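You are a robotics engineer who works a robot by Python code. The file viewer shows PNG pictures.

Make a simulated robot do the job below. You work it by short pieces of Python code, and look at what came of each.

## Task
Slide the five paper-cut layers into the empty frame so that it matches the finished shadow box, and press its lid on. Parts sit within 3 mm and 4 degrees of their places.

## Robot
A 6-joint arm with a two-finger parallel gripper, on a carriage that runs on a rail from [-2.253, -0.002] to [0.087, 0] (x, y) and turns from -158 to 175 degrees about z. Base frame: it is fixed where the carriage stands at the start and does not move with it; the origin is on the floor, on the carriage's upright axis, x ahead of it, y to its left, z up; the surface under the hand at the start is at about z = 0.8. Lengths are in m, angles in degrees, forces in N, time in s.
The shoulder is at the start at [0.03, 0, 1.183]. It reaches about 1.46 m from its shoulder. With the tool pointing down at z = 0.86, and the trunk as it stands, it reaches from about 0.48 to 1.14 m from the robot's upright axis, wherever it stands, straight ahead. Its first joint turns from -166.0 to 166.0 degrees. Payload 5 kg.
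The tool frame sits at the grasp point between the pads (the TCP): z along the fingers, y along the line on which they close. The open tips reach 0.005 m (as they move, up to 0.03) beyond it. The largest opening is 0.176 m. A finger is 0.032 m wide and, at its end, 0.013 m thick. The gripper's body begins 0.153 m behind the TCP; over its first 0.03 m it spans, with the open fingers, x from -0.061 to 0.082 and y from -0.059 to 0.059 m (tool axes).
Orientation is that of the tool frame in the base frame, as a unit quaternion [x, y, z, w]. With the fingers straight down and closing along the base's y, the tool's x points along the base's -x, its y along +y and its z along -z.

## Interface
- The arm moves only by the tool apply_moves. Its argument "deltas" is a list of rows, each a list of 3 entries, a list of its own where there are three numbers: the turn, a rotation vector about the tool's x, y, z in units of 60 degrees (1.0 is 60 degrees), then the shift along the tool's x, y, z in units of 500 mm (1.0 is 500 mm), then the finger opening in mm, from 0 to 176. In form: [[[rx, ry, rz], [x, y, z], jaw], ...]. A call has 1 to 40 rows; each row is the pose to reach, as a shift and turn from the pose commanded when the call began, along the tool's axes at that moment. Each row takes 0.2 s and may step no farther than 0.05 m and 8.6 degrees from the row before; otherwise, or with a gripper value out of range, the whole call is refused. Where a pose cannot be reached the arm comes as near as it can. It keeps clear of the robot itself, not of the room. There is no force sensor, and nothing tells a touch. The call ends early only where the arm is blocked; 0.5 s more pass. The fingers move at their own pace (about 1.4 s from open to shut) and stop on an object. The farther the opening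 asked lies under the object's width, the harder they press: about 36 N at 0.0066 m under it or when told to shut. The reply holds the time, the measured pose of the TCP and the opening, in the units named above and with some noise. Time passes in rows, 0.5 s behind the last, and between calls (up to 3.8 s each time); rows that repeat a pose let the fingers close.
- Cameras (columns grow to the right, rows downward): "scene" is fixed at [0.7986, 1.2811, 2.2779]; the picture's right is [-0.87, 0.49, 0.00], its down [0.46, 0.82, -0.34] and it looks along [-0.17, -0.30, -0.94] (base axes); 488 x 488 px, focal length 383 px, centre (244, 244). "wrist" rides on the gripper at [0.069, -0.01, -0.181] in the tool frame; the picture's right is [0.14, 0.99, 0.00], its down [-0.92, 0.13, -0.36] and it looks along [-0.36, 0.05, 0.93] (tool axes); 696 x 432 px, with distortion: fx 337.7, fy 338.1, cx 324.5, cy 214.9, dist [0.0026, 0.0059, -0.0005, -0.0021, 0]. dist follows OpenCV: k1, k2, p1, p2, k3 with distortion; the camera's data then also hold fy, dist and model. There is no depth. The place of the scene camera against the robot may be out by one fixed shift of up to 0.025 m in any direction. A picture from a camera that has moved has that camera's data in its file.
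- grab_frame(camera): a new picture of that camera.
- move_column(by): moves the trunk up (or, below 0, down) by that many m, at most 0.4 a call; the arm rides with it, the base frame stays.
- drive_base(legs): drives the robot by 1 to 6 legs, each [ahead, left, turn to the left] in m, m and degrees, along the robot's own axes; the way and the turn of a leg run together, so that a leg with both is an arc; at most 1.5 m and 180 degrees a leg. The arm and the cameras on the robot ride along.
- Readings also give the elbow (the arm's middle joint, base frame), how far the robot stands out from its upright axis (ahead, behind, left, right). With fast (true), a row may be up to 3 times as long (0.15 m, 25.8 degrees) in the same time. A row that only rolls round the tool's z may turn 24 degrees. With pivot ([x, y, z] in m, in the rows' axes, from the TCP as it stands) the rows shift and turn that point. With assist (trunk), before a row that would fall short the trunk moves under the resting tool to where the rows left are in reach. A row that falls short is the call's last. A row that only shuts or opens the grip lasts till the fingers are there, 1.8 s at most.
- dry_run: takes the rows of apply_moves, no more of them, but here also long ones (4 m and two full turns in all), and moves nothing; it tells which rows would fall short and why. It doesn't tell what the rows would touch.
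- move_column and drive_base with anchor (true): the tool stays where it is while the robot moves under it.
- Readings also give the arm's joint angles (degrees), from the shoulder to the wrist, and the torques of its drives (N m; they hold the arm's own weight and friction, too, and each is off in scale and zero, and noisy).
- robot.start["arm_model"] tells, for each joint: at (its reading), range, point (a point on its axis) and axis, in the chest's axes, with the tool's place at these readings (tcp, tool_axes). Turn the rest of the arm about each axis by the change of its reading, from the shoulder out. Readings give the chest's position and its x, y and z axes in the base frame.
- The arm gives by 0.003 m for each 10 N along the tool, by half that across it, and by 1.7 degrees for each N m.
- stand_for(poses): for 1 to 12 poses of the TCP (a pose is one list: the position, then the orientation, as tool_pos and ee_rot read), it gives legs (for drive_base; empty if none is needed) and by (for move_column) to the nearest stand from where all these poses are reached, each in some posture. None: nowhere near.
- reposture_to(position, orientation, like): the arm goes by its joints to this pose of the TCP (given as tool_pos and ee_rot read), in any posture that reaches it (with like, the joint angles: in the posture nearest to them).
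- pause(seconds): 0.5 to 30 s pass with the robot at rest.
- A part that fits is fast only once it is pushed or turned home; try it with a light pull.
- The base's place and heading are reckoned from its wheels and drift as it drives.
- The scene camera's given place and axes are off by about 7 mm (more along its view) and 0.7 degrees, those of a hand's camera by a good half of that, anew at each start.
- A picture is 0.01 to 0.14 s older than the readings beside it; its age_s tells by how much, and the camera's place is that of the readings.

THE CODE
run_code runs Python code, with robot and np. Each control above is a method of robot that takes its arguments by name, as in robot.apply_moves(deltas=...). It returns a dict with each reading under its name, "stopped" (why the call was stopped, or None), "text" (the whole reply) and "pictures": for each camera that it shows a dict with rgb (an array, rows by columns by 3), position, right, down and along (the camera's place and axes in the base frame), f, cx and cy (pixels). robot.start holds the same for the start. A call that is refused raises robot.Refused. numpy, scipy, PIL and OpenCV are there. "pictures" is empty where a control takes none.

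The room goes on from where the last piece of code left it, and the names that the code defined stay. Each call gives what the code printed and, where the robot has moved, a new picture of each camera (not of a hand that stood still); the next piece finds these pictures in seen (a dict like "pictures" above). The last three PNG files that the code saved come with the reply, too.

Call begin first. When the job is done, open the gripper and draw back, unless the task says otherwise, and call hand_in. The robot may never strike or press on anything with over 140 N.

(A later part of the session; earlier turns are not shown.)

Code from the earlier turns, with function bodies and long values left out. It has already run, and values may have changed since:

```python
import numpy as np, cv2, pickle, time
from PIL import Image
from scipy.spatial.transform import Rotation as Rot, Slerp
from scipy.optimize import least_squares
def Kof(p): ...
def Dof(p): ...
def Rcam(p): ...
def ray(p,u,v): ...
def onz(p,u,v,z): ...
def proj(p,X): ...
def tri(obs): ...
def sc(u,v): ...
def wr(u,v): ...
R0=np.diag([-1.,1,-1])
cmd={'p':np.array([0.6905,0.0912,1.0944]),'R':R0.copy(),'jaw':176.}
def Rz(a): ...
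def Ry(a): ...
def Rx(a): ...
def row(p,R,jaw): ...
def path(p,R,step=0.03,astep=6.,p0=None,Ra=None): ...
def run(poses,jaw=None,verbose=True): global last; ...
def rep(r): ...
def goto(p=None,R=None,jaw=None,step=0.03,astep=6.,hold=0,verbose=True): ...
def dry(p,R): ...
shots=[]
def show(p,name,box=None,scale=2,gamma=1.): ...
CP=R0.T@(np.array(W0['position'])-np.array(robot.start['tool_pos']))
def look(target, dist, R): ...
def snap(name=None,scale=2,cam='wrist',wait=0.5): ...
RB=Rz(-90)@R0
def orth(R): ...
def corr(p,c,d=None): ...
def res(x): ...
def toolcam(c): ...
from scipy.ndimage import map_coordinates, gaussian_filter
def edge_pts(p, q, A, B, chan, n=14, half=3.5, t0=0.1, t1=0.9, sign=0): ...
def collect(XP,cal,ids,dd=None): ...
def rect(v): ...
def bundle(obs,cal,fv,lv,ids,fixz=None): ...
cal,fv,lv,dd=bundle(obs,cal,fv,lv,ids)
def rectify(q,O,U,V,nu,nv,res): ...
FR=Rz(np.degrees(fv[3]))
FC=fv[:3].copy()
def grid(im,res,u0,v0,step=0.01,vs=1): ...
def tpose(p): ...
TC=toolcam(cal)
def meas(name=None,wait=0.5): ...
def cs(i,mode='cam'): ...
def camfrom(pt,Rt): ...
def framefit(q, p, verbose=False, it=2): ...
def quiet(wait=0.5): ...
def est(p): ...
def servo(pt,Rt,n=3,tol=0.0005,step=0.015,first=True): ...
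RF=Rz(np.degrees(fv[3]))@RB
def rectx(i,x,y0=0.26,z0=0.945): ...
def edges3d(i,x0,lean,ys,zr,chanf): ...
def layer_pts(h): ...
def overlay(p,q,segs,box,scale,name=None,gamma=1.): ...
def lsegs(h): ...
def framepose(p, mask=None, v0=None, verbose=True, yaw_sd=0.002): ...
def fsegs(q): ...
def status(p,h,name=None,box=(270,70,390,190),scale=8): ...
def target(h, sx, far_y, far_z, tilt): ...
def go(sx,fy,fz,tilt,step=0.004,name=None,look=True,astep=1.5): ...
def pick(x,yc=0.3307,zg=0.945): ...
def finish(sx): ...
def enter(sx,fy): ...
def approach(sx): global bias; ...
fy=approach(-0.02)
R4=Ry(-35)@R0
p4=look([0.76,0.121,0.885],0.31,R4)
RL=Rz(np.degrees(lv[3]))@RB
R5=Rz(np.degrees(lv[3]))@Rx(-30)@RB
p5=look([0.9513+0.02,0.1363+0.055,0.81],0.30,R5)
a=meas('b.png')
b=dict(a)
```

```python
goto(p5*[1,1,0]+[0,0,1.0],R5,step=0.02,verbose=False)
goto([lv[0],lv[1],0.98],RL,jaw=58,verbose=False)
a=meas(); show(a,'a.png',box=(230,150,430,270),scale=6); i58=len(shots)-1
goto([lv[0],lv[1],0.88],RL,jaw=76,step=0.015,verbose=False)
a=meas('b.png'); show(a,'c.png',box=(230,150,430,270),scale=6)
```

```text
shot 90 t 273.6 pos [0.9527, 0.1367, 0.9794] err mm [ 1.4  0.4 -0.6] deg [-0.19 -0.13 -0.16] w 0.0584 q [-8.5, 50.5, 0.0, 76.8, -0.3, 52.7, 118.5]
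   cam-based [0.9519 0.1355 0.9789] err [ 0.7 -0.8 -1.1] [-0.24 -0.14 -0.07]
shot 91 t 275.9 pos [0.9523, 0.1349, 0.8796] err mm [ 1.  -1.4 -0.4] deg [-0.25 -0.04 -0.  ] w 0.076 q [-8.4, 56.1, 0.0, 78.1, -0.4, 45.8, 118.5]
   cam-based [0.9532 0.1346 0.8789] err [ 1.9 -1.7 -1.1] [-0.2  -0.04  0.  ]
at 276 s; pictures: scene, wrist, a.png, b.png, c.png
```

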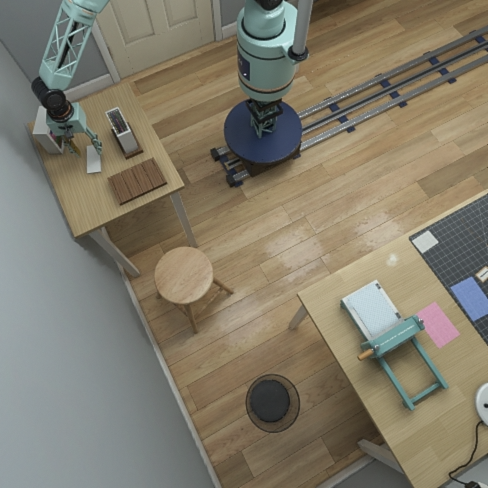

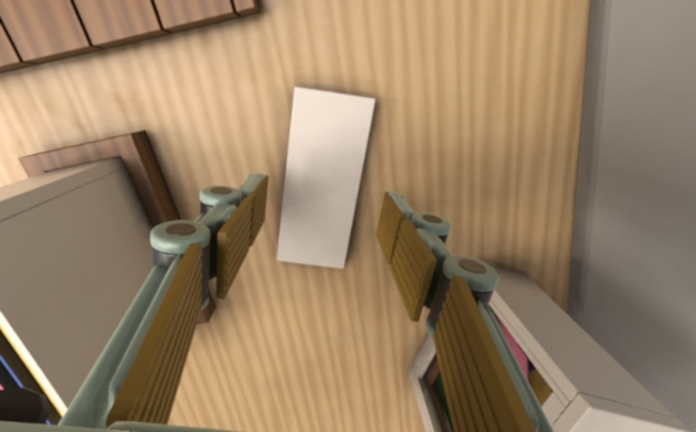

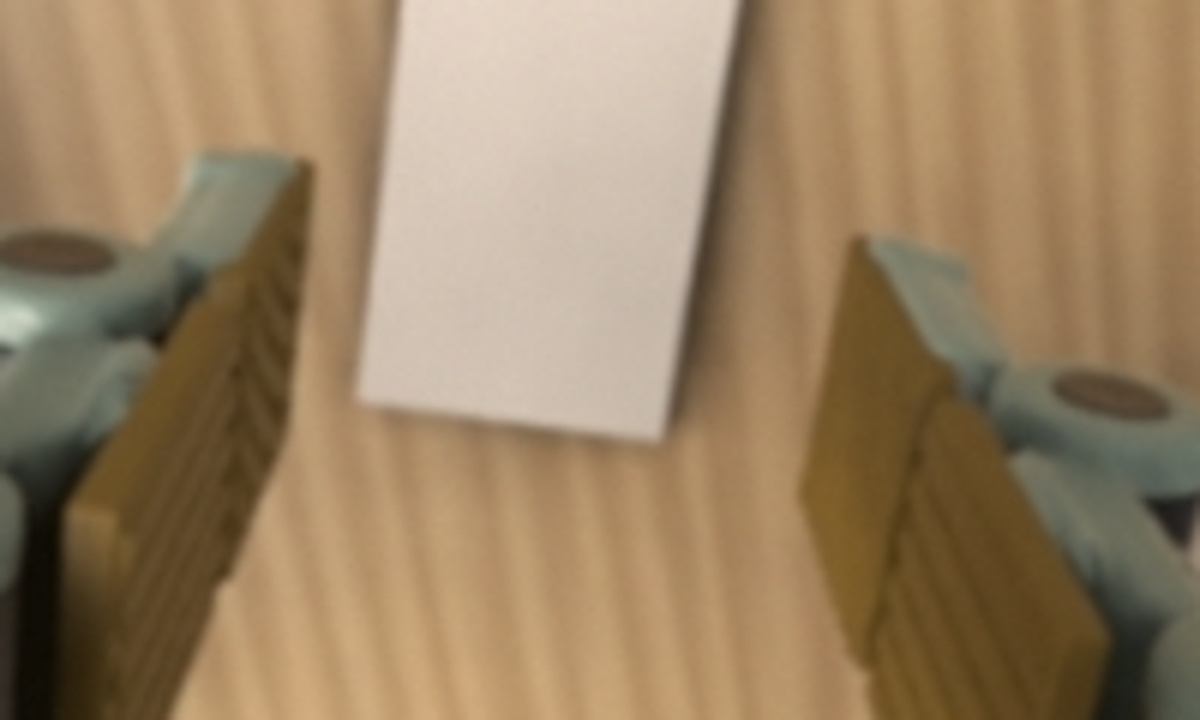

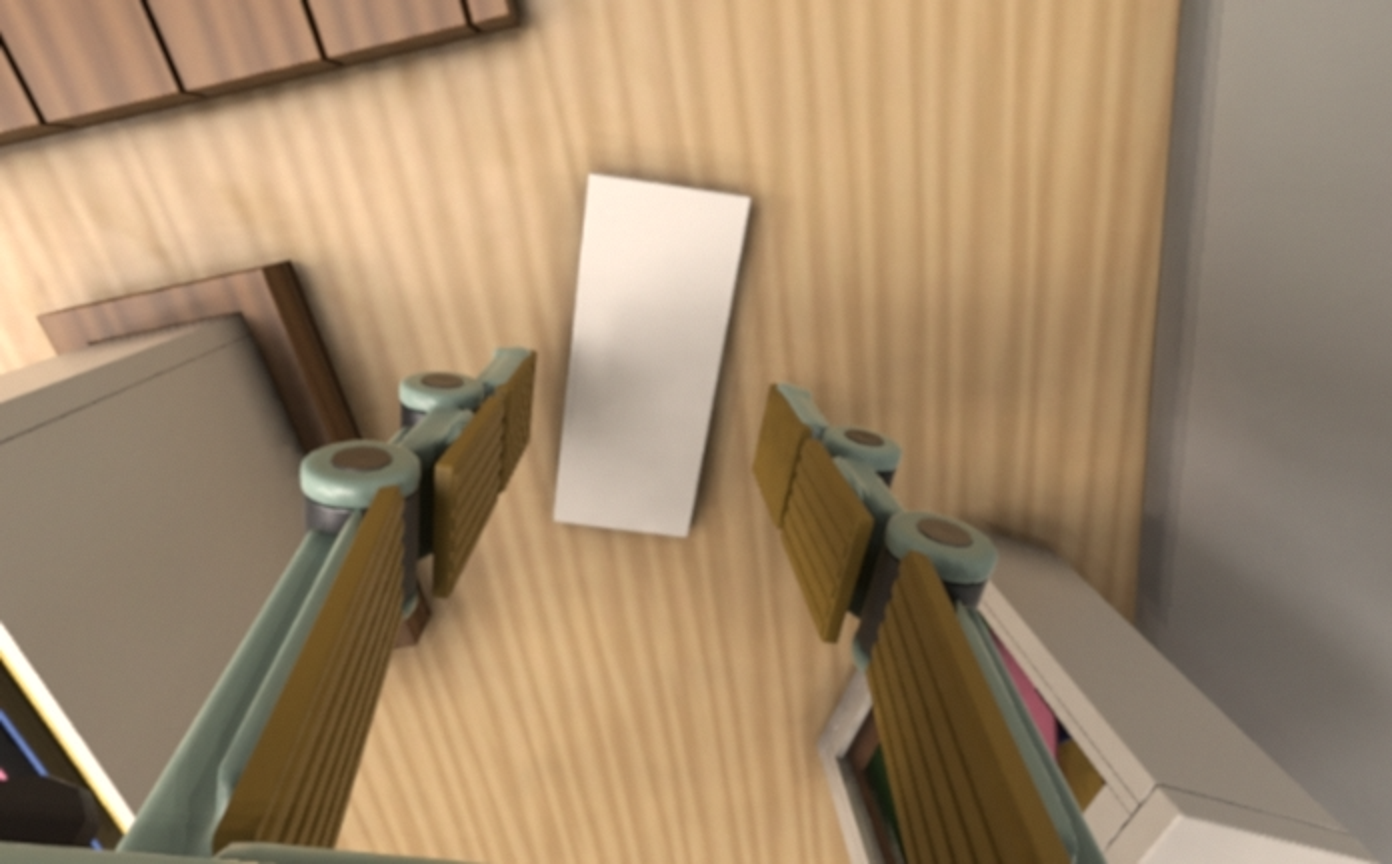

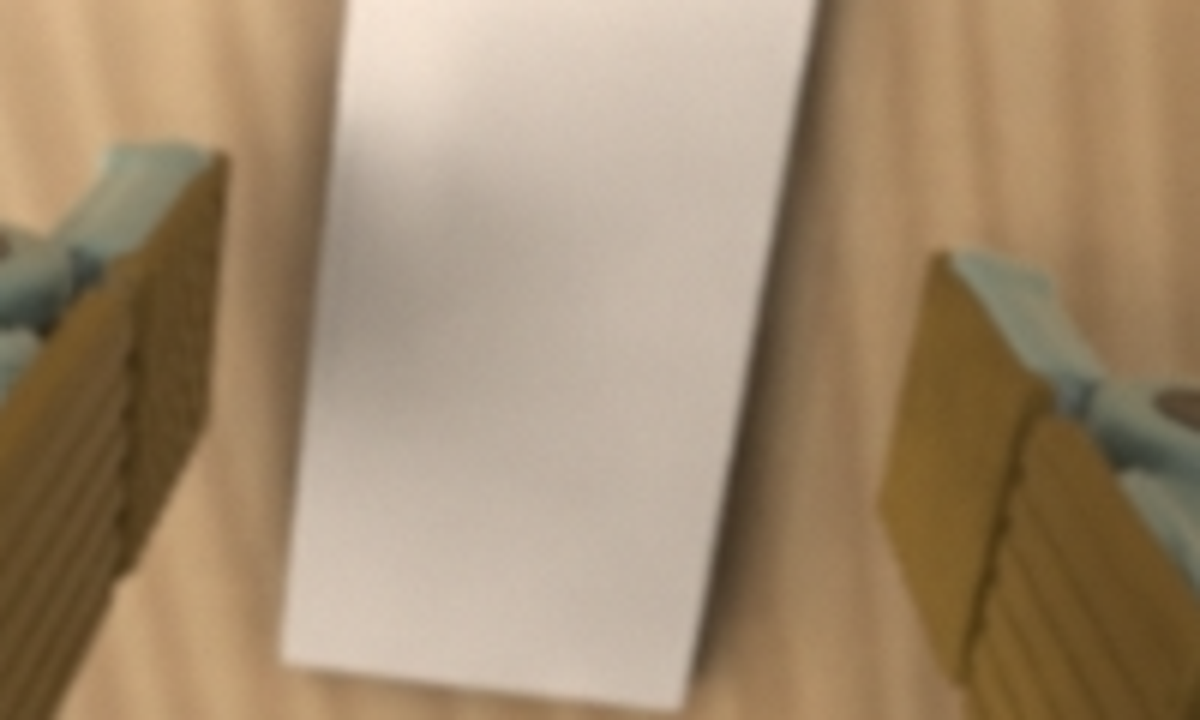

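```python
def px(u,v,box,s): return (box[0]+(u+.5)/s-.5,box[1]+(v+.5)/s-.5)
for w,pts in [(0.0584,[(314,160),(856,236),(799,495),(290,430)]),(0.076,[(231,154),(936,252),(879,505),(208,430)])]:
    for (u,v),s in zip(pts,(-1,1,1,-1)):
        o,d=ray(TC,*px(u,v,(230,150),6)); print(w,o+d*(s*w/2-o[1])/d[1], o+d*((0.0163 if v<300 else -0.0157)-o[0])/d[0])
def rectfit(p,q,v0,free=(0,1,2,3),mask=None,half=(3.5,2.),prior=(.004,.004,.003,.02),chan=2,edges=(0,1,2,3),dims=None):
    v=np.array(v0,float); ch=p['rgb'][...,chan].astype(float)
    for hf in half:
        X=rect(v); O=[]
        for k,(a,b) in enumerate([(0,1),(1,2),(2,3),(3,0)]):
            if k not in edges: continue
            nrm=(X[a]+X[b])/2-v[:3]; nrm/=np.linalg.norm(nrm); A,B=X[a],X[b]
            uv=proj(q,[(A+B)/2,(A+B)/2+(B-A)*.01,(A+B)/2+nrm*.001]); tg=uv[1]-uv[0]; sg=-np.sign(np.array([-tg[1],tg[0]])@(uv[2]-uv[0]))
            for uv,g,t in edge_pts(p,q,A,B,ch,n=30,half=hf,t0=.04,t1=.96,sign=sg):
                if g>9 and (mask is None or not mask[int(uv[1]),int(uv[0])]): O.append((a,b,uv,k))
        n=cv2.undistortPoints(np.array([o[2] for o in O])[:,None,:],Kof(q),Dof(q))[:,0]; n=np.c_[n,np.ones(len(n))]; A=[o[0] for o in O];B=[o[1] for o in O]
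        def res(x):
            Xc=(rect(np.r_[x,v[4:]])-q['position'])@Rcam(q); Ln=np.cross(Xc[A],Xc[B]); Ln/=np.linalg.norm(Ln[:,:2],axis=1)[:,None]
            return np.r_[(Ln*n).sum(1)*338/0.3,(x-np.array(v0[:4]))/prior]
        s=least_squares(res,v[:4],loss='soft_l1',x_scale=1e-3); v[:4]=s.x
    print('  rectfit',v[:3],'yaw',round(np.degrees(v[3]),2),'n',np.bincount([o[3] for o in O],minlength=4),'rms',round(np.std(s.fun[:-4])*.3,2))
    return v
for i in (90,91): lv2=rectfit(shots[i],camfrom(*est(shots[i])),lv)
```

```text
0.0584 [ 0.0184 -0.0292  0.0194] [ 0.0163 -0.0298  0.0268]
0.0584 [0.0173 0.0292 0.023 ] [0.0163 0.0299 0.0266]
0.0584 [-0.0148  0.0292  0.0255] [-0.0157  0.0296  0.0276]
0.0584 [-0.0141 -0.0292  0.0233] [-0.0157 -0.0295  0.0271]
0.076 [ 0.0174 -0.038   0.0208] [ 0.0163 -0.0385  0.0247]
0.076 [0.0169 0.038  0.0224] [0.0163 0.0385 0.0246]
0.076 [-0.0137  0.038   0.023 ] [-0.0157  0.0391  0.0277]
0.076 [-0.0144 -0.038   0.0212] [-0.0157 -0.0384  0.0241]
  rectfit [0.9523 0.1363 0.8117] yaw -19.82 n [30 30 30 30] rms 0.08
  rectfit [0.9512 0.1361 0.8121] yaw -19.73 n [30 30 30 30] rms 0.11
at 276 s; pictures: none, as the robot has not moved
```

```python
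def lid_in_hand(p,v0=None,mask=None):
    # lid top-face pose in a pseudo-world where the tool sits at the origin with orientation RB
    q=camfrom(np.zeros(3),RB)
    if v0 is None:
        pt,Rt=est(p); c=RB@Rt.T@(lv2[:3]-pt); v0=np.r_[c,0.,lv[4:]]
    return rectfit(p,q,v0,mask=mask)
goto([0.9508,0.1368,0.845],RL,step=0.008,verbose=False)
goto([0.9508,0.1368,0.832],RL,step=0.003,verbose=False)
a=meas('a.png'); g=lid_in_hand(a)
```

```text
shot 92 t 279.0 pos [0.9522, 0.1361, 0.8309] err mm [ 1.4 -0.7 -1.1] deg [-0.28 -0.2  -0.  ] w 0.076 q [-8.5, 58.9, 0.0, 78.5, -0.4, 42.6, 118.6]
   cam-based [0.9523 0.135  0.8303] err [ 1.5 -1.8 -1.7] [-0.29 -0.05  0.09]
  rectfit [ 0.0002  0.0004 -0.0186] yaw 0.04 n [30 30 30 30] rms 0.12
at 279 s; pictures: scene, wrist, a.png
```

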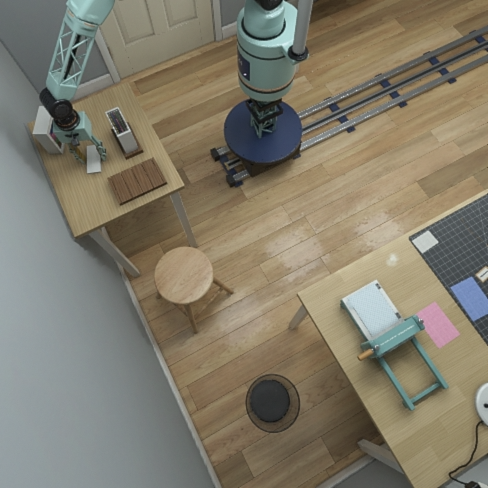

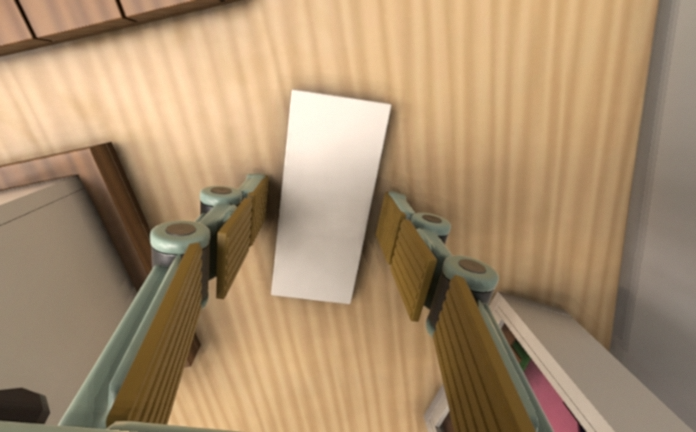

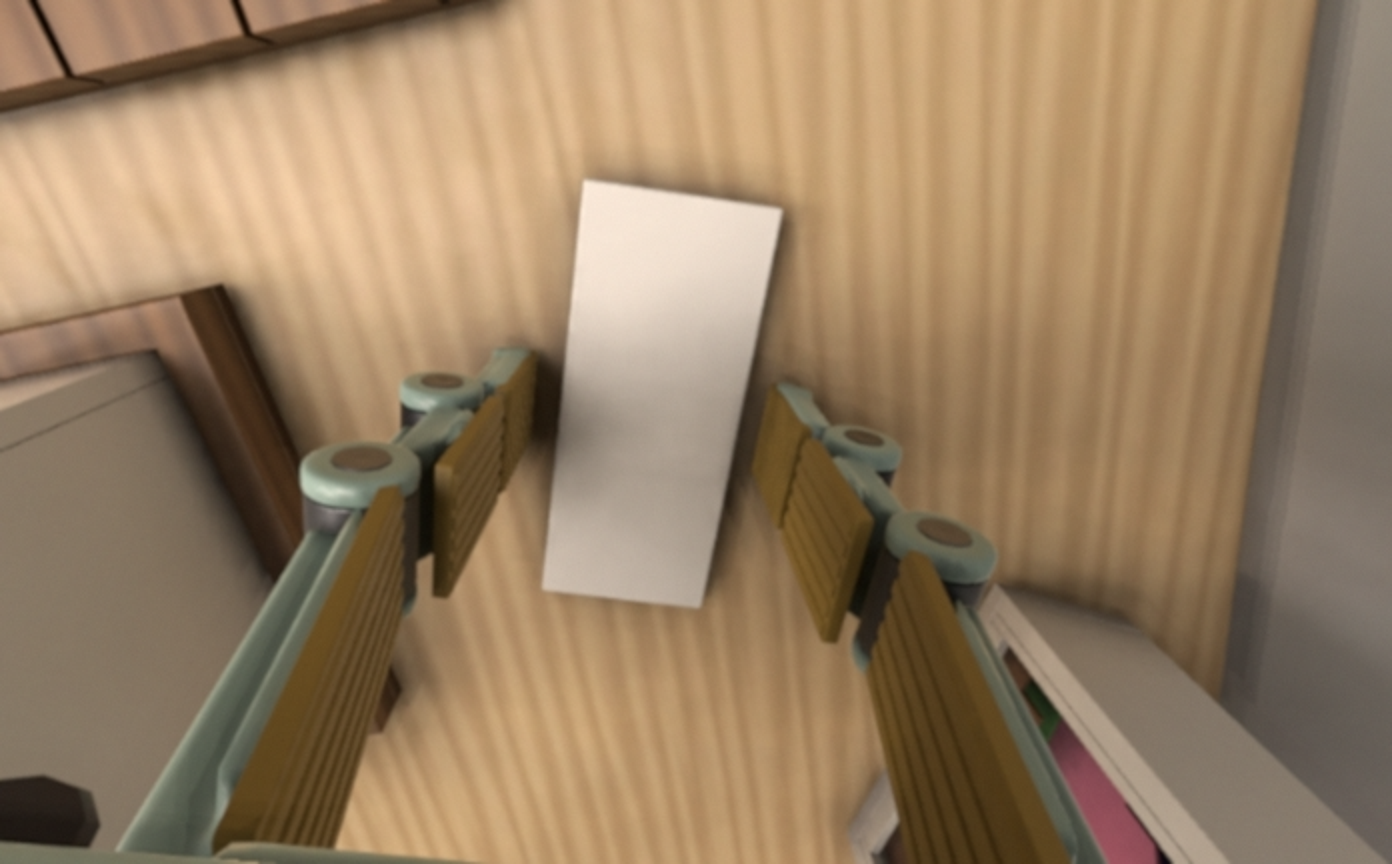

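```python
goto(jaw=62,hold=1,verbose=False)
goto(jaw=52,hold=4)
a=meas(); g=lid_in_hand(a,g)
goto(cmd['p']+[0,0,0.03],step=0.005,verbose=False)
a=meas('a.png'); g=lid_in_hand(a,g)
```

```text
t 281.4 pos [0.9522, 0.1361, 0.831] err mm [ 1.4 -0.7 -1. ] deg [-0.25 -0.04 -0.  ] w 0.0581 q [-8.5, 58.9, 0.0, 78.4, -0.4, 42.6, 118.5]
shot 93 t 281.9 pos [0.9522, 0.1361, 0.831] err mm [ 1.4 -0.7 -1. ] deg [-0.25 -0.04 -0.  ] w 0.0581 q [-8.5, 58.9, 0.0, 78.4, -0.4, 42.6, 118.5]
   cam-based [0.9522 0.1349 0.8304] err [ 1.4 -1.9 -1.6] [-0.27  0.    0.09]
  rectfit [-0.0003  0.0004 -0.0187] yaw 0.05 n [30 30 30 30] rms 0.24
shot 94 t 284.3 pos [0.9509, 0.1362, 0.8604] err mm [ 0.1 -0.6 -1.6] deg [-0.25 -0.04 -0.  ] w 0.0581 q [-8.5, 57.0, 0.0, 78.4, -0.4, 44.5, 118.6]
   cam-based [0.9506 0.1362 0.8623] err [-0.2 -0.6  0.3] [-0.26 -0.02 -0.05]
  rectfit [-0.0003  0.0004 -0.0188] yaw 0.03 n [30 30 30 24] rms 0.25
at 284 s; pictures: scene, wrist, a.png
```

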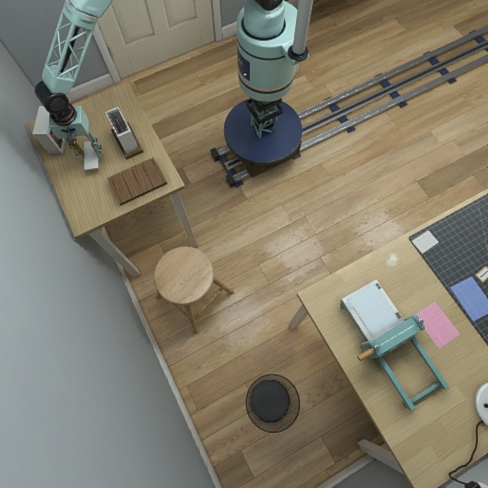

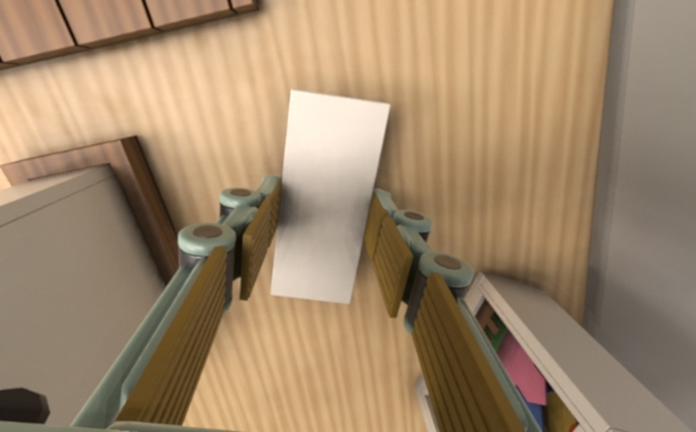

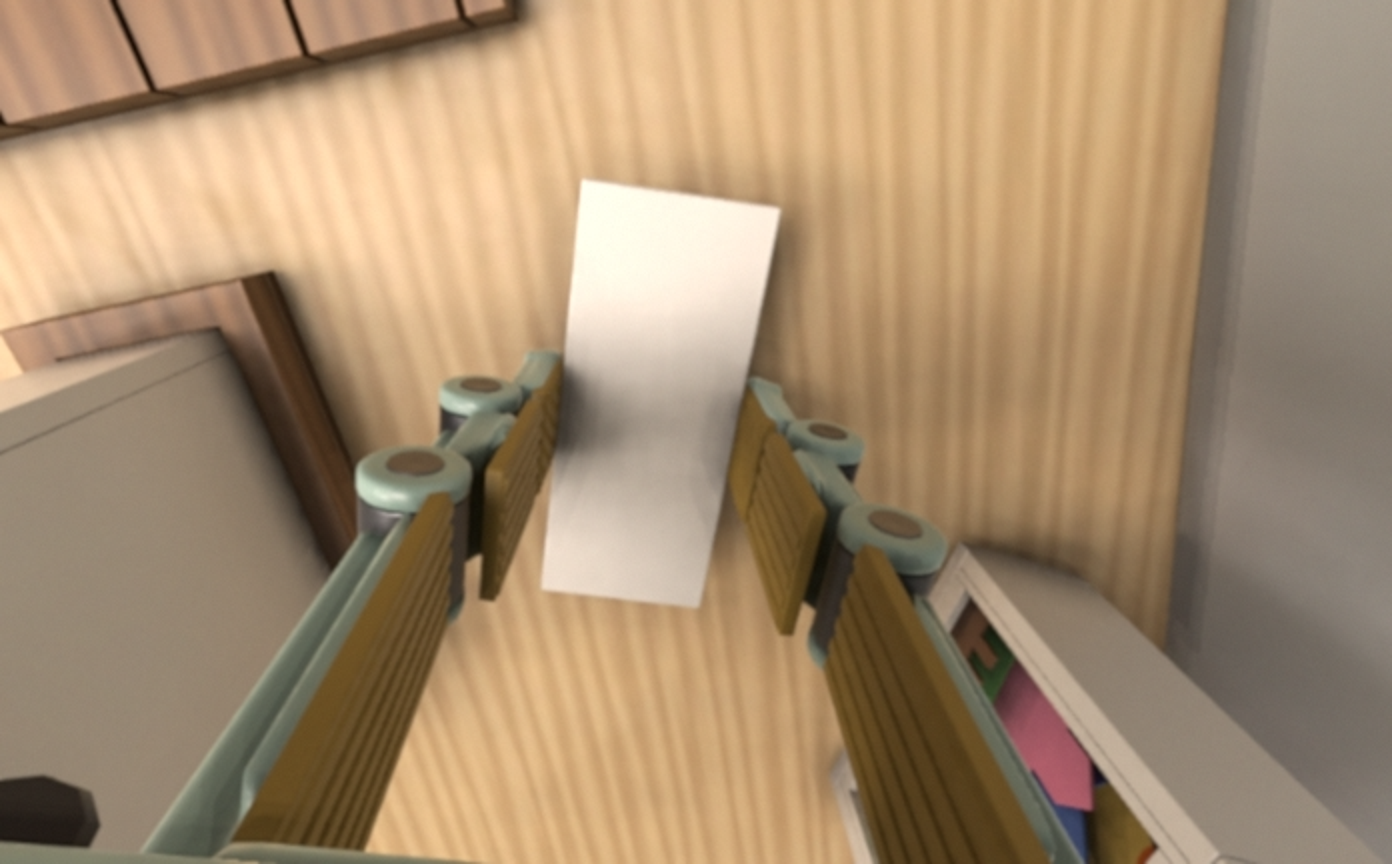

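```python
def fcam(p):
    q0=camfrom(*est(p)); q0['position']=(q0['position']-FC)@FR; q0['right'],q0['down'],q0['along']=(FR.T@Rcam(q0)).T; return q0
zs=0.818-FC[2]
rk=lambda x,y:(np.array([x,y,0.818])-FC)@FR
REF=[(np.array([-0.036,0.082,zs]),np.array([0.036,0.082,zs]),1),(np.array([-0.041,0.074,zs]),np.array([-0.041,0.081,zs]),0),(np.array([0.041,0.074,zs]),np.array([0.041,0.081,zs]),0),
     (np.array([-0.1288,-0.0,0.801-FC[2]]),np.array([-0.1288,0.11,0.801-FC[2]]),0)]
def refoff(p,q):
    out=[]; im=p['rgb'].astype(float)
    for k,(A,B,ax) in enumerate(REF[:3]):
        E=edge_pts(p,q,A,B,im[...,1],n=20 if k==0 else 8,half=3)
        out.append(np.median([onz(q,*uv,A[2])[ax]-A[ax] for uv,g,t in E])*1000 if E else np.nan)
    return np.array(out)
import io,contextlib
for i in (42,43,53,54,65,66,67,76,77,86):
    q,pt,Rt=framepose(shots[i],verbose=False,yaw_sd=0.0007); print(i,np.round(pt*1000,1),np.round(refoff(shots[i],q),2),np.round((q['position']-fcam(shots[i])['position'])*1000,1))
goto(cmd['p']*[1,1,0]+[0,0,1.02],step=0.015,verbose=False)
lid_off=g[:3].copy()
def lidtarget(z):   # z: height of the slab's underside above the rim
    return FC+FR@(np.array([0,-0.0004,z+0.008])-lid_off)
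RFl=Rx(-0.0)@RF
goto(lidtarget(0.045),RFl,step=0.02,verbose=False)
goto(lidtarget(0.012),RFl,step=0.005,verbose=False)
a=meas('a.png'); q=fcam(a); print(refoff(a,q))
overlay(a,q,[(q,A,B,(0,0,255)) for A,B,ax in REF]+fsegs(q),np.array([270,50,410,130]),9,'b.png');
```

```text
42 [20.3 -0.4 27.9] [ 2.02 -2.43  1.09] [-0.6  0.7 -0.1]
43 [20.2 -0.6 28. ] [ 2.05 -2.47  1.21] [-0.6  0.5 -0.2]
53 [ 9.9 -0.7 27.4] [ 1.5  -2.2   2.66] [-0.5 -0.3 -0.1]
54 [ 9.8 -0.7 27.4] [ 1.5  -2.23  2.57] [-0.6 -0.2 -0. ]
65 [ 0.4 -0.5 89.6] [ 1.73 -1.62  2.38] [ 0.  -0.1 -0.2]
66 [ 0.2 -0.5 27.2] [ 1.57 -1.79  2.59] [0.6 0.2 0.1]
67 [ 0.2 -0.5 27.2] [ 1.57 -1.82  2.65] [0.6 0.2 0.1]
76 [-9.1 -0.8 27.1] [ 2.17 -1.63  2.7 ] [ 0.4  0.4 -0.4]
77 [-9.2 -0.8 27.1] [ 2.21 -1.74  2.64] [ 0.4  0.4 -0.4]
86 [-19.3  -0.6  26.8] [ 1.88 -1.13  2.68] [0.9 0.6 0. ]
shot 95 t 291.3 pos [0.7881, 0.1212, 0.9824] err mm [ 1.1  0.9 -1.6] deg [ 0.16  0.   -0.3 ] w 0.0581 q [-9.0, 38.9, 0.0, 103.1, 0.2, 37.9, 99.0]
   cam-based [0.7876 0.12   0.9838] err [ 0.6 -0.3 -0.3] [ 0.1   0.05 -0.26]
[1.7017    nan 2.3637]
at 291 s; pictures: scene, wrist, a.png, b.png
```

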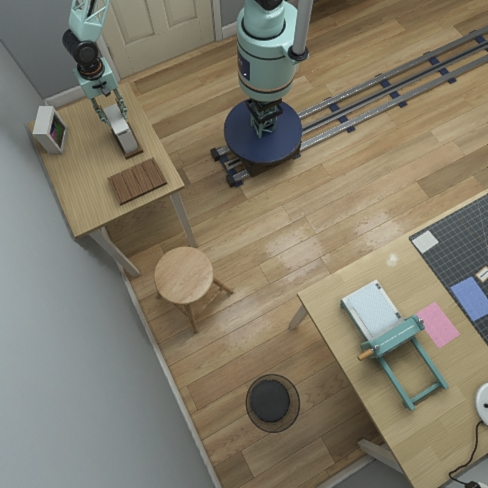

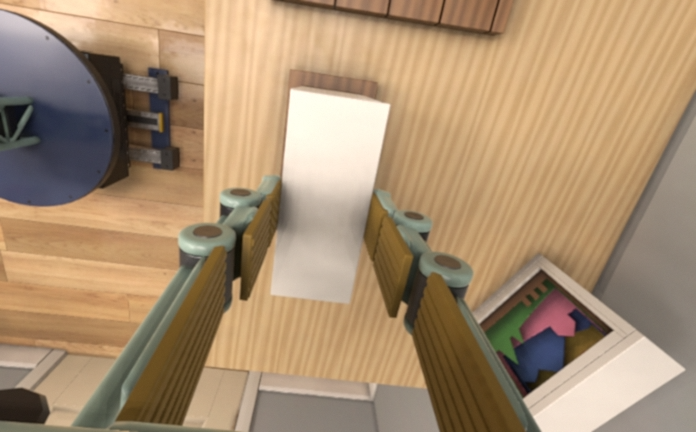

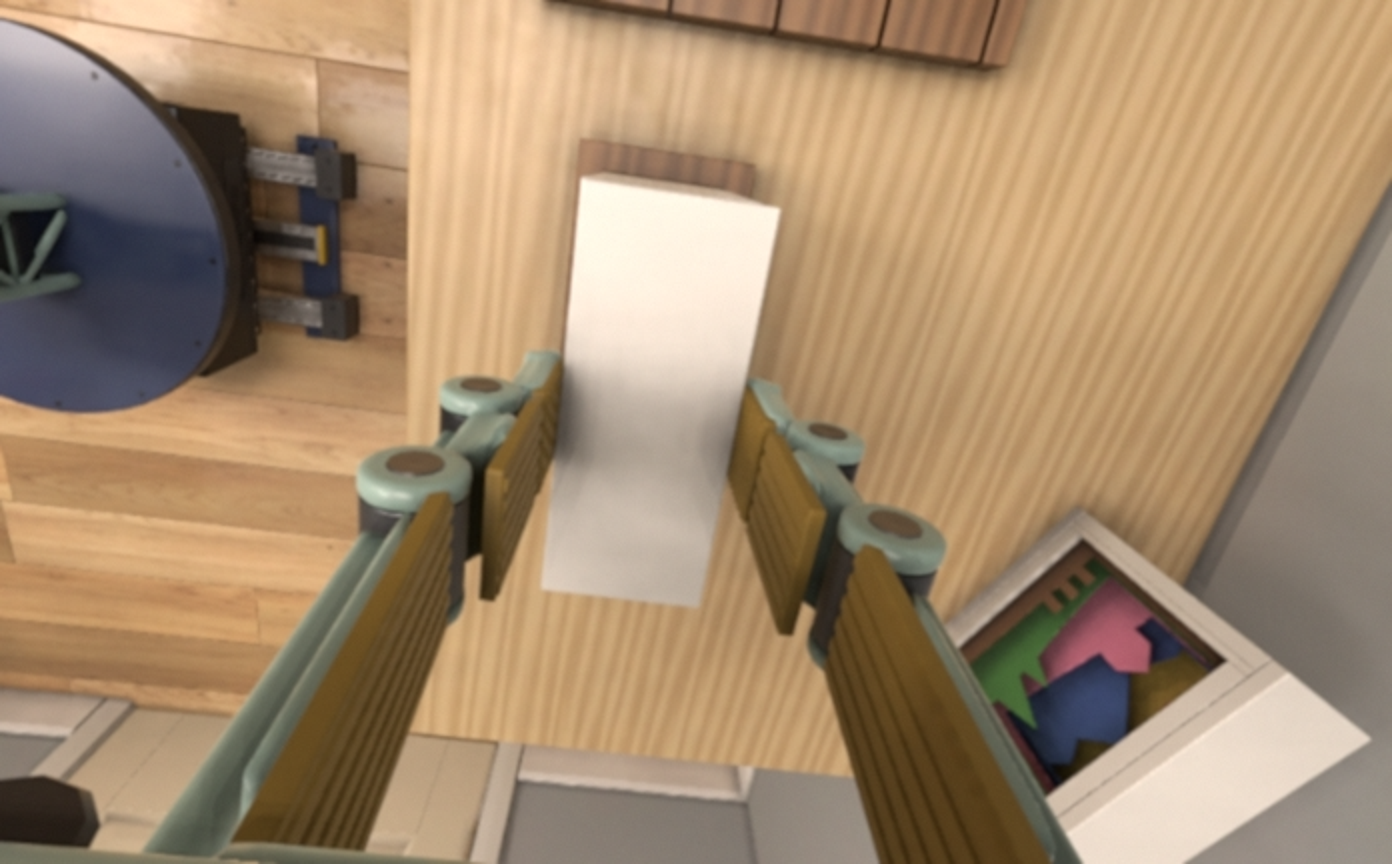

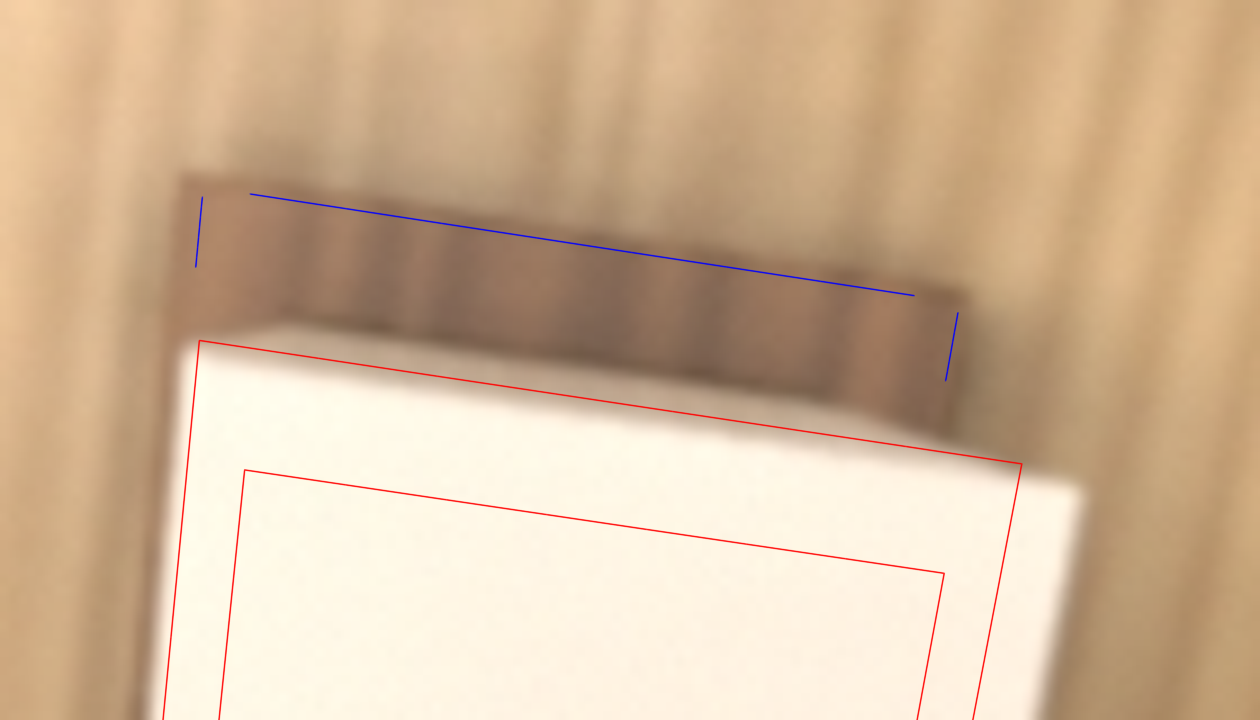

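```python
qref,ptref,Rtref=framepose(shots[67],verbose=False,yaw_sd=0.0007)
def plane_img(q,z,x0,x1,y0,y1,res=0.0005):
    im=rectify(q,np.array([x0,y1,z]),np.array([1.,0,0]),np.array([0,-1.,0]),int((x1-x0)/res),int((y1-y0)/res),res).astype(float).mean(2)
    im=np.log(im+10); return gaussian_filter(im,1.5)-gaussian_filter(im,9)
REG=[(zs,-0.052,0.052,0.0765,0.094),(zs,-0.03,0.135,0.133,0.152),(0.801-FC[2],0.07,0.2,0.04,0.12),(0.801-FC[2],-0.14,-0.06,0.04,0.16)]
def register(p,ref=67,qr=None):
    qr=dict(qref if qr is None else qr); qr['rgb']=shots[ref]['rgb']; q0=fcam(p); q0['rgb']=p['rgb']
    R_=[plane_img(qr,*r) for r in REG]
    def mk(x):
        q=dict(q0); R=Rz(np.degrees(x[2])); q['position']=R@q0['position']+[x[0],x[1],x[3]]; q['right'],q['down'],q['along']=(R@Rcam(q0)).T; return q
    def res(x):
        q=mk(x/1000); return np.concatenate([(plane_img(q,*r)-I)[3:-3,3:-3].ravel()*w for r,I,w in zip(REG,R_,(2,1,1,1))]+[[x[3]*0.3]])
    def jac(x):
        return np.array([(res(x+0.3*e)-res(x-0.3*e))/0.6 for e in np.eye(4)]).T
    s=least_squares(res,np.zeros(4),jac=jac,loss='soft_l1',f_scale=0.05,max_nfev=20); q=mk(s.x/1000)
    Rt2=Rcam(q)@Rcam(TC).T; pt2=q['position']-Rt2@TC['position']
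    c=pt2+Rt2@RB.T@lid_off
    print('  reg corr',np.round(s.x,2),'TCP',np.round(pt2*1000,1),'rot',np.round(Rot.from_matrix(Rt2@RB.T).as_rotvec(degrees=True),2),'lid top centre',np.round(c*1000,1))
    return c,Rt2
for i in (53,65,76,86):
    print(i,np.round(framepose(shots[i],verbose=False,yaw_sd=0.0007)[1]*1000,1)); register(shots[i])
register(shots[95]);
```

```text
53 [ 9.9 -0.7 27.4]
  reg corr [-0.33  0.14  1.76  0.73] TCP [10.1 -0.2 28.2] rot [ 0.09 -0.16 -0.04] lid top centre [9.8 0.2 9.4]
65 [ 0.4 -0.5 89.6]
  reg corr [-0.08 -0.45  1.34 -0.12] TCP [ 0.3 -0.8 89.7] rot [-0.06 -0.26  0.14] lid top centre [ 0.1 -0.5 71. ]
76 [-9.1 -0.8 27.1]
  reg corr [ 1.07 -0.81  4.14 -1.77] TCP [-8.5 -2.  25.7] rot [-0.05  0.44  0.33] lid top centre [-8.9 -1.7  6.9]
86 [-19.3  -0.6  26.8]
  reg corr [ 1.85 -1.17  6.75 -1.52] TCP [-18.2  -2.5  25.2] rot [-0.26  0.    0.23] lid top centre [-18.6  -2.3   6.5]
  reg corr [ 2.19 -2.15  8.67 -0.93] TCP [ 3.2 -2.9 37.2] rot [0.1  0.05 0.24] lid top centre [ 2.9 -2.5 18.5]
at 291 s; pictures: none, as the robot has not moved
```

```python
def wide(i,q):
    q=dict(q); q['rgb']=shots[i]['rgb']
    return grid(rectify(q,np.array([-0.15,0.17,zs]),np.array([1.,0,0]),np.array([0,-1.,0]),1400,440,0.00025),0.00025,-0.15,0.17,step=0.02,vs=-1)
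Image.fromarray(np.vstack([wide(67,qref),wide(86,framepose(shots[86],verbose=False,yaw_sd=0.0007)[0]),wide(95,fcam(shots[95]))])).save('a.png')
```

```text
at 291 s; pictures: a.png
```

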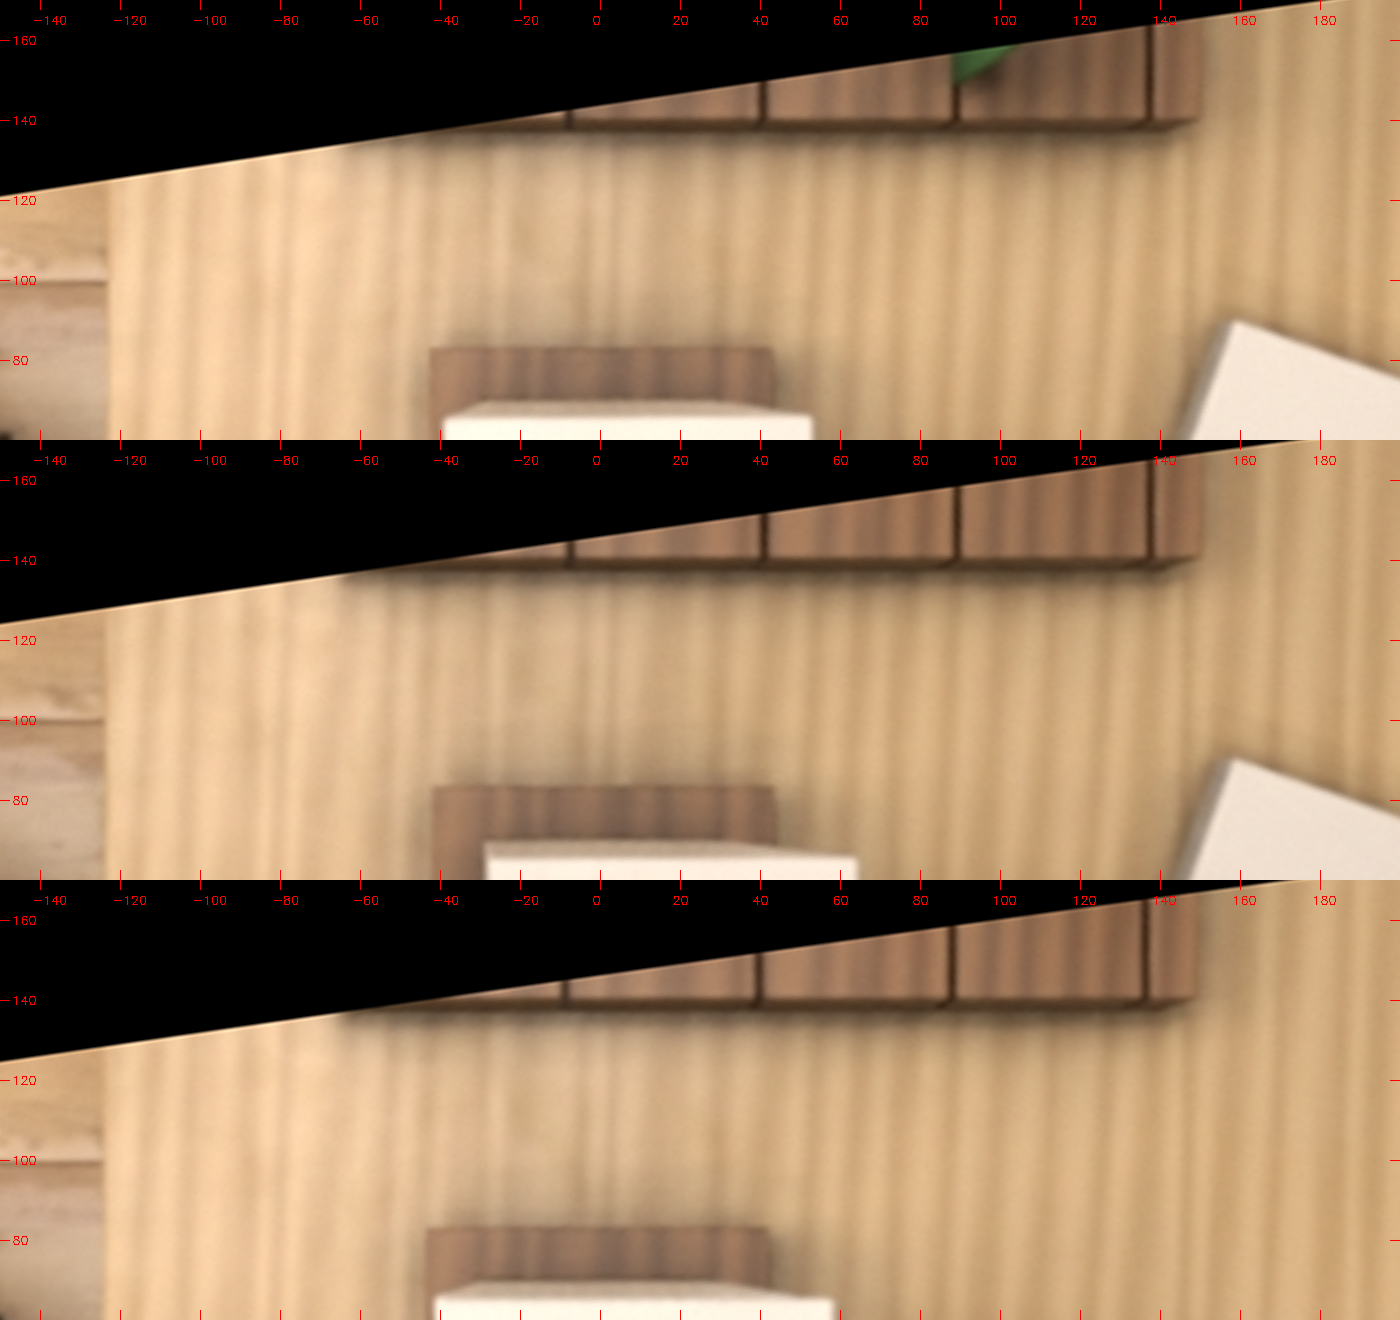

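```python
REG=[(zs,-0.052,0.052,0.0745,0.094),(zs,0.03,0.158,0.128,0.146),(0.801-FC[2],0.07,0.135,0.04,0.12),(0.801-FC[2],-0.122,-0.06,0.04,0.115)]
for i in (53,65,76,86):
    print(i,np.round(framepose(shots[i],verbose=False,yaw_sd=0.0007)[1]*1000,1)); register(shots[i])
register(shots[95]);
```

```text
53 [ 9.9 -0.7 27.4]
  reg corr [-0.24 -0.26  0.26 -0.43] TCP [10.2 -0.6 27. ] rot [ 0.09 -0.16 -0.13] lid top centre [ 9.9 -0.3  8.2]
65 [ 0.4 -0.5 89.6]
  reg corr [-0.27 -0.14 -0.89 -1.16] TCP [ 0.1 -0.5 88.7] rot [-0.06 -0.26  0.01] lid top centre [-0.1 -0.2 69.9]
76 [-9.1 -0.8 27.1]
  reg corr [ 0.47 -0.23  0.87 -0.93] TCP [-9.1 -1.4 26.6] rot [-0.05  0.44  0.14] lid top centre [-9.5 -1.1  7.8]
86 [-19.3  -0.6  26.8]
  reg corr [ 0.68  0.3  -0.65 -0.03] TCP [-19.4  -0.9  26.7] rot [-0.26  0.01 -0.19] lid top centre [-19.7  -0.6   8. ]
  reg corr [ 0.94 -0.13 -0.49 -0.22] TCP [ 2.  -0.9 38. ] rot [ 0.1   0.05 -0.29] lid top centre [ 1.6 -0.5 19.2]
at 291 s; pictures: none, as the robot has not moved
```

```python
RFl=Rz(0.12)@Rx(-0.2)@RF
lb=np.array([-0.0011,0.0003,0.0])
goto(lidtarget(0.0065)+lb,RFl,step=0.002,verbose=False)
a=quiet(); register(a); print(a['r']['joint torques']); g2=lid_in_hand(a,g)
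```

```text
reg corr [-0.44 -0.43 -0.33 -0.85] TCP [ 0.3 -1.5 32.1] rot [ 0.16 -0.02  0.21] lid top centre [-0.  -1.1 13.4]
[0.31, -59.96, 1.39, -14.26, -0.18, 0.11, -0.05]
  rectfit [-0.0003  0.0003 -0.019 ] yaw -0.05 n [30 29 28 29] rms 0.4
at 293 s; pictures: scene, wrist
```

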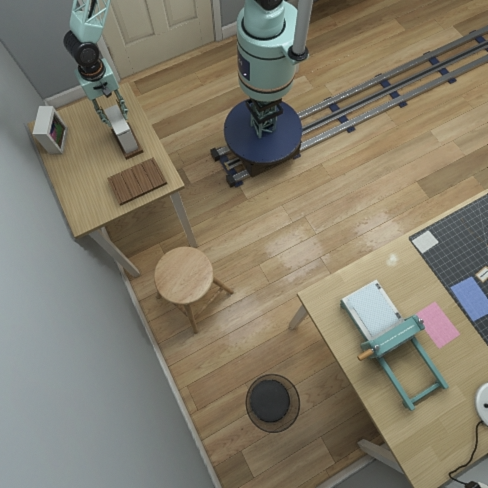

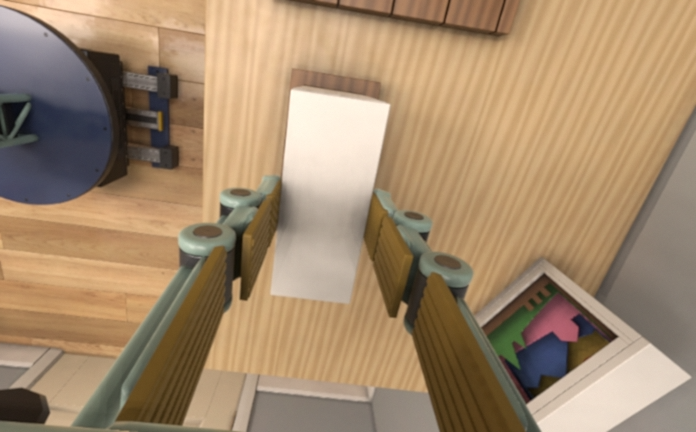

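```python
lb+=[0,0.0009,0]
goto(lidtarget(0.0065)+lb,RFl,step=0.002,hold=2,verbose=False)
a=quiet(); c,Rt=register(a); print(a['r']['joint torques'])
```

```text
reg corr [ 0.26  0.76 -0.07 -0.08] TCP [ 0.2  0.2 32.3] rot [0.05 0.06 0.21] lid top centre [-0.2  0.6 13.5]
[0.1, -59.83, 0.87, -14.6, -0.06, 0.34, 0.01]
at 294 s; pictures: scene, wrist
```

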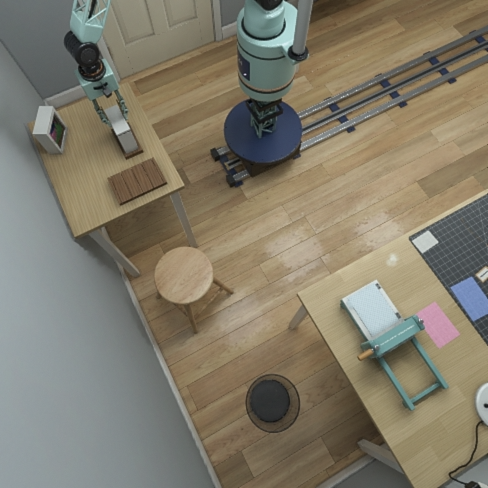

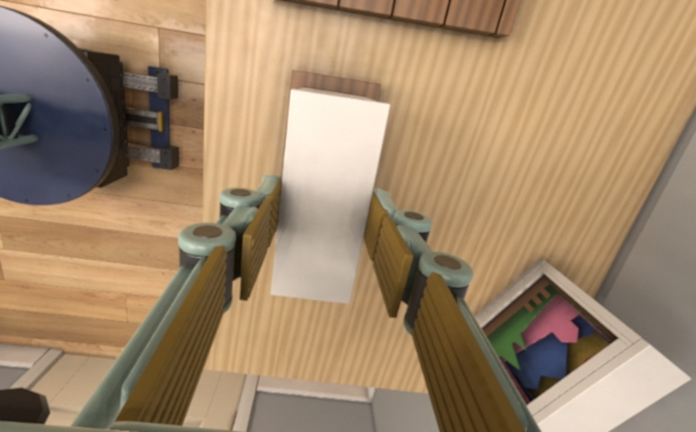

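```python
lb+=[0,-0.0003,0]
def tq(n=4):
    T=[robot.pause(seconds=0.5)['joint torques'] for _ in range(n)]; return np.round(np.mean(T,0),2)
for z in (0.0045,0.003,0.0015):
    goto(lidtarget(z)+lb,RFl,step=0.001,verbose=False)
    a=quiet(); print('z',z,tq()); c,Rt=register(a); g2=lid_in_hand(a,g)
```

```text
z 0.0045 [  0.48 -59.07   1.28 -14.43  -0.12   0.34  -0.02]
  reg corr [-0.06 -0.05  0.98 -0.2 ] TCP [-0.4 -0.7 30.7] rot [0.04 0.01 0.22] lid top centre [-0.7 -0.3 11.9]
  rectfit [-0.0004  0.0004 -0.0189] yaw -0.05 n [30 29 30 29] rms 0.36
z 0.003 [  0.22 -59.92   1.09 -14.46  -0.19   0.24  -0.02]
  reg corr [0.22 0.07 0.15 0.65] TCP [-0.4 -0.8 29.2] rot [0.11 0.03 0.22] lid top centre [-0.7 -0.4 10.5]
  rectfit [-0.0004  0.0003 -0.0189] yaw -0.06 n [30 30 30 29] rms 0.36
z 0.0015 [  0.46 -59.08   1.14 -13.61  -0.08   0.29   0.03]
  reg corr [ 0.57  0.9   0.48 -0.38] TCP [-0.2 -0.6 27.9] rot [0.07 0.04 0.19] lid top centre [-0.5 -0.3  9.1]
  rectfit [-0.0004  0.0004 -0.0189] yaw -0.05 n [30 30 30 29] rms 0.36
at 304 s; pictures: scene, wrist
```

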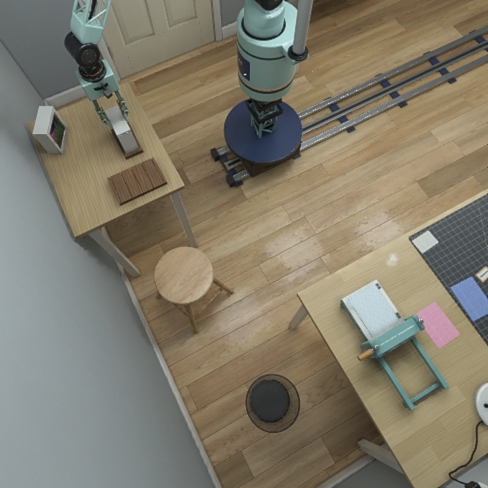

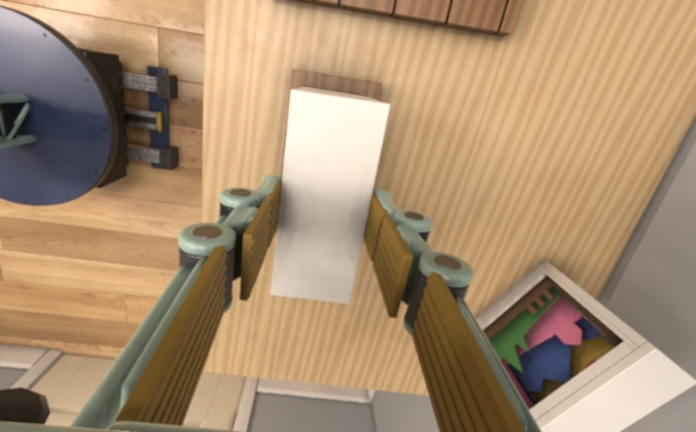

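```python
for z in (0.0,-0.0015,-0.003):
    goto(lidtarget(z)+lb,RFl,step=0.001,verbose=False)
    a=quiet(); print('z',z,tq(),a['r']['tool_pos'],a['r']['gripper_width']); c,Rt=register(a); g2=lid_in_hand(a,g)
```

```text
z 0.0 [  0.48 -57.1    1.06 -13.62  -0.23   0.37   0.11] [0.7878, 0.121, 0.973] 0.0581
  reg corr [-0.72  0.59  0.31 -0.99] TCP [-0.4 -0.7 26.9] rot [-0.16 -0.17  0.14] lid top centre [-0.7 -0.4  8.1]
  rectfit [-0.0004  0.0003 -0.0189] yaw -0.05 n [30 30 30 29] rms 0.37
z -0.0015 [  0.91 -56.36   0.76 -12.37  -0.12   0.24   0.06] [0.7878, 0.121, 0.9729] 0.0581
  reg corr [-0.72  0.58  0.35 -0.97] TCP [-0.4 -0.7 26.7] rot [-0.15 -0.18  0.13] lid top centre [-0.7 -0.4  7.9]
  rectfit [-0.0004  0.0003 -0.0189] yaw -0.05 n [30 30 29 29] rms 0.33
z -0.003 [  0.41 -53.56   1.01 -11.96  -0.12   0.13   0.01] [0.7878, 0.121, 0.9728] 0.0581
  reg corr [-0.71  0.56  0.45 -1.  ] TCP [-0.4 -0.7 26.6] rot [-0.12 -0.15  0.14] lid top centre [-0.6 -0.4  7.8]
  rectfit [-0.0004  0.0004 -0.0189] yaw -0.05 n [30 30 29 29] rms 0.32
at 313 s; pictures: scene, wrist
```

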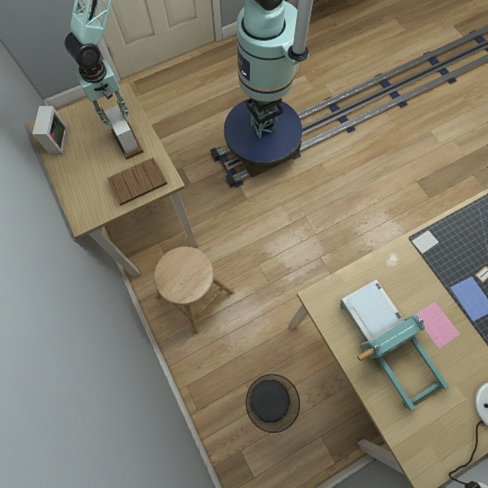

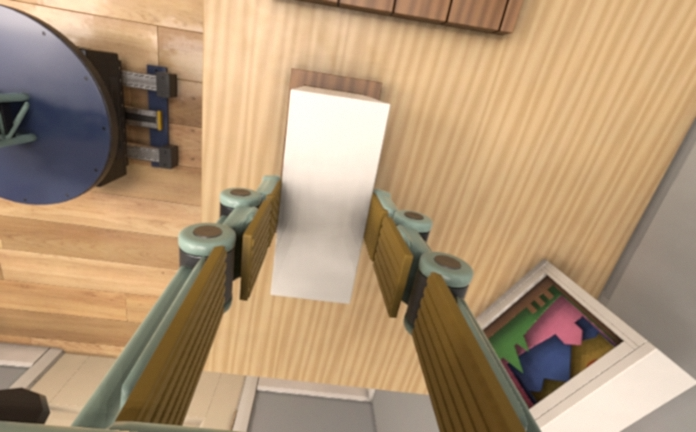

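```python
for z in (-0.005,-0.007):
    goto(lidtarget(z)+lb,RFl,step=0.001,verbose=False)
    a=quiet(); print('z',z,tq(),a['r']['tool_pos'],a['r']['gripper_width']); c,Rt=register(a); g2=lid_in_hand(a,g)
```

```text
z -0.005 [  0.   -48.96   1.2  -10.07  -0.04   0.03   0.12] [0.7879, 0.121, 0.9727] 0.0581
  reg corr [-0.71  0.57  0.34 -0.99] TCP [-0.3 -0.7 26.5] rot [-0.12 -0.22  0.14] lid top centre [-0.6 -0.4  7.7]
  rectfit [-0.0004  0.0003 -0.0189] yaw -0.04 n [30 30 29 29] rms 0.32
z -0.007 [  0.01 -45.76   1.69  -9.8   -0.22  -0.29   0.04] [0.7875, 0.1207, 0.9703] 0.0581
  reg corr [-0.44 -0.32  0.55  0.19] TCP [ 0.3 -0.6 26.3] rot [-0.2   0.04  0.15] lid top centre [-0.1 -0.3  7.5]
  rectfit [-0.0004  0.0004 -0.0189] yaw -0.04 n [30 30 29 29] rms 0.31
at 320 s; pictures: scene, wrist
```

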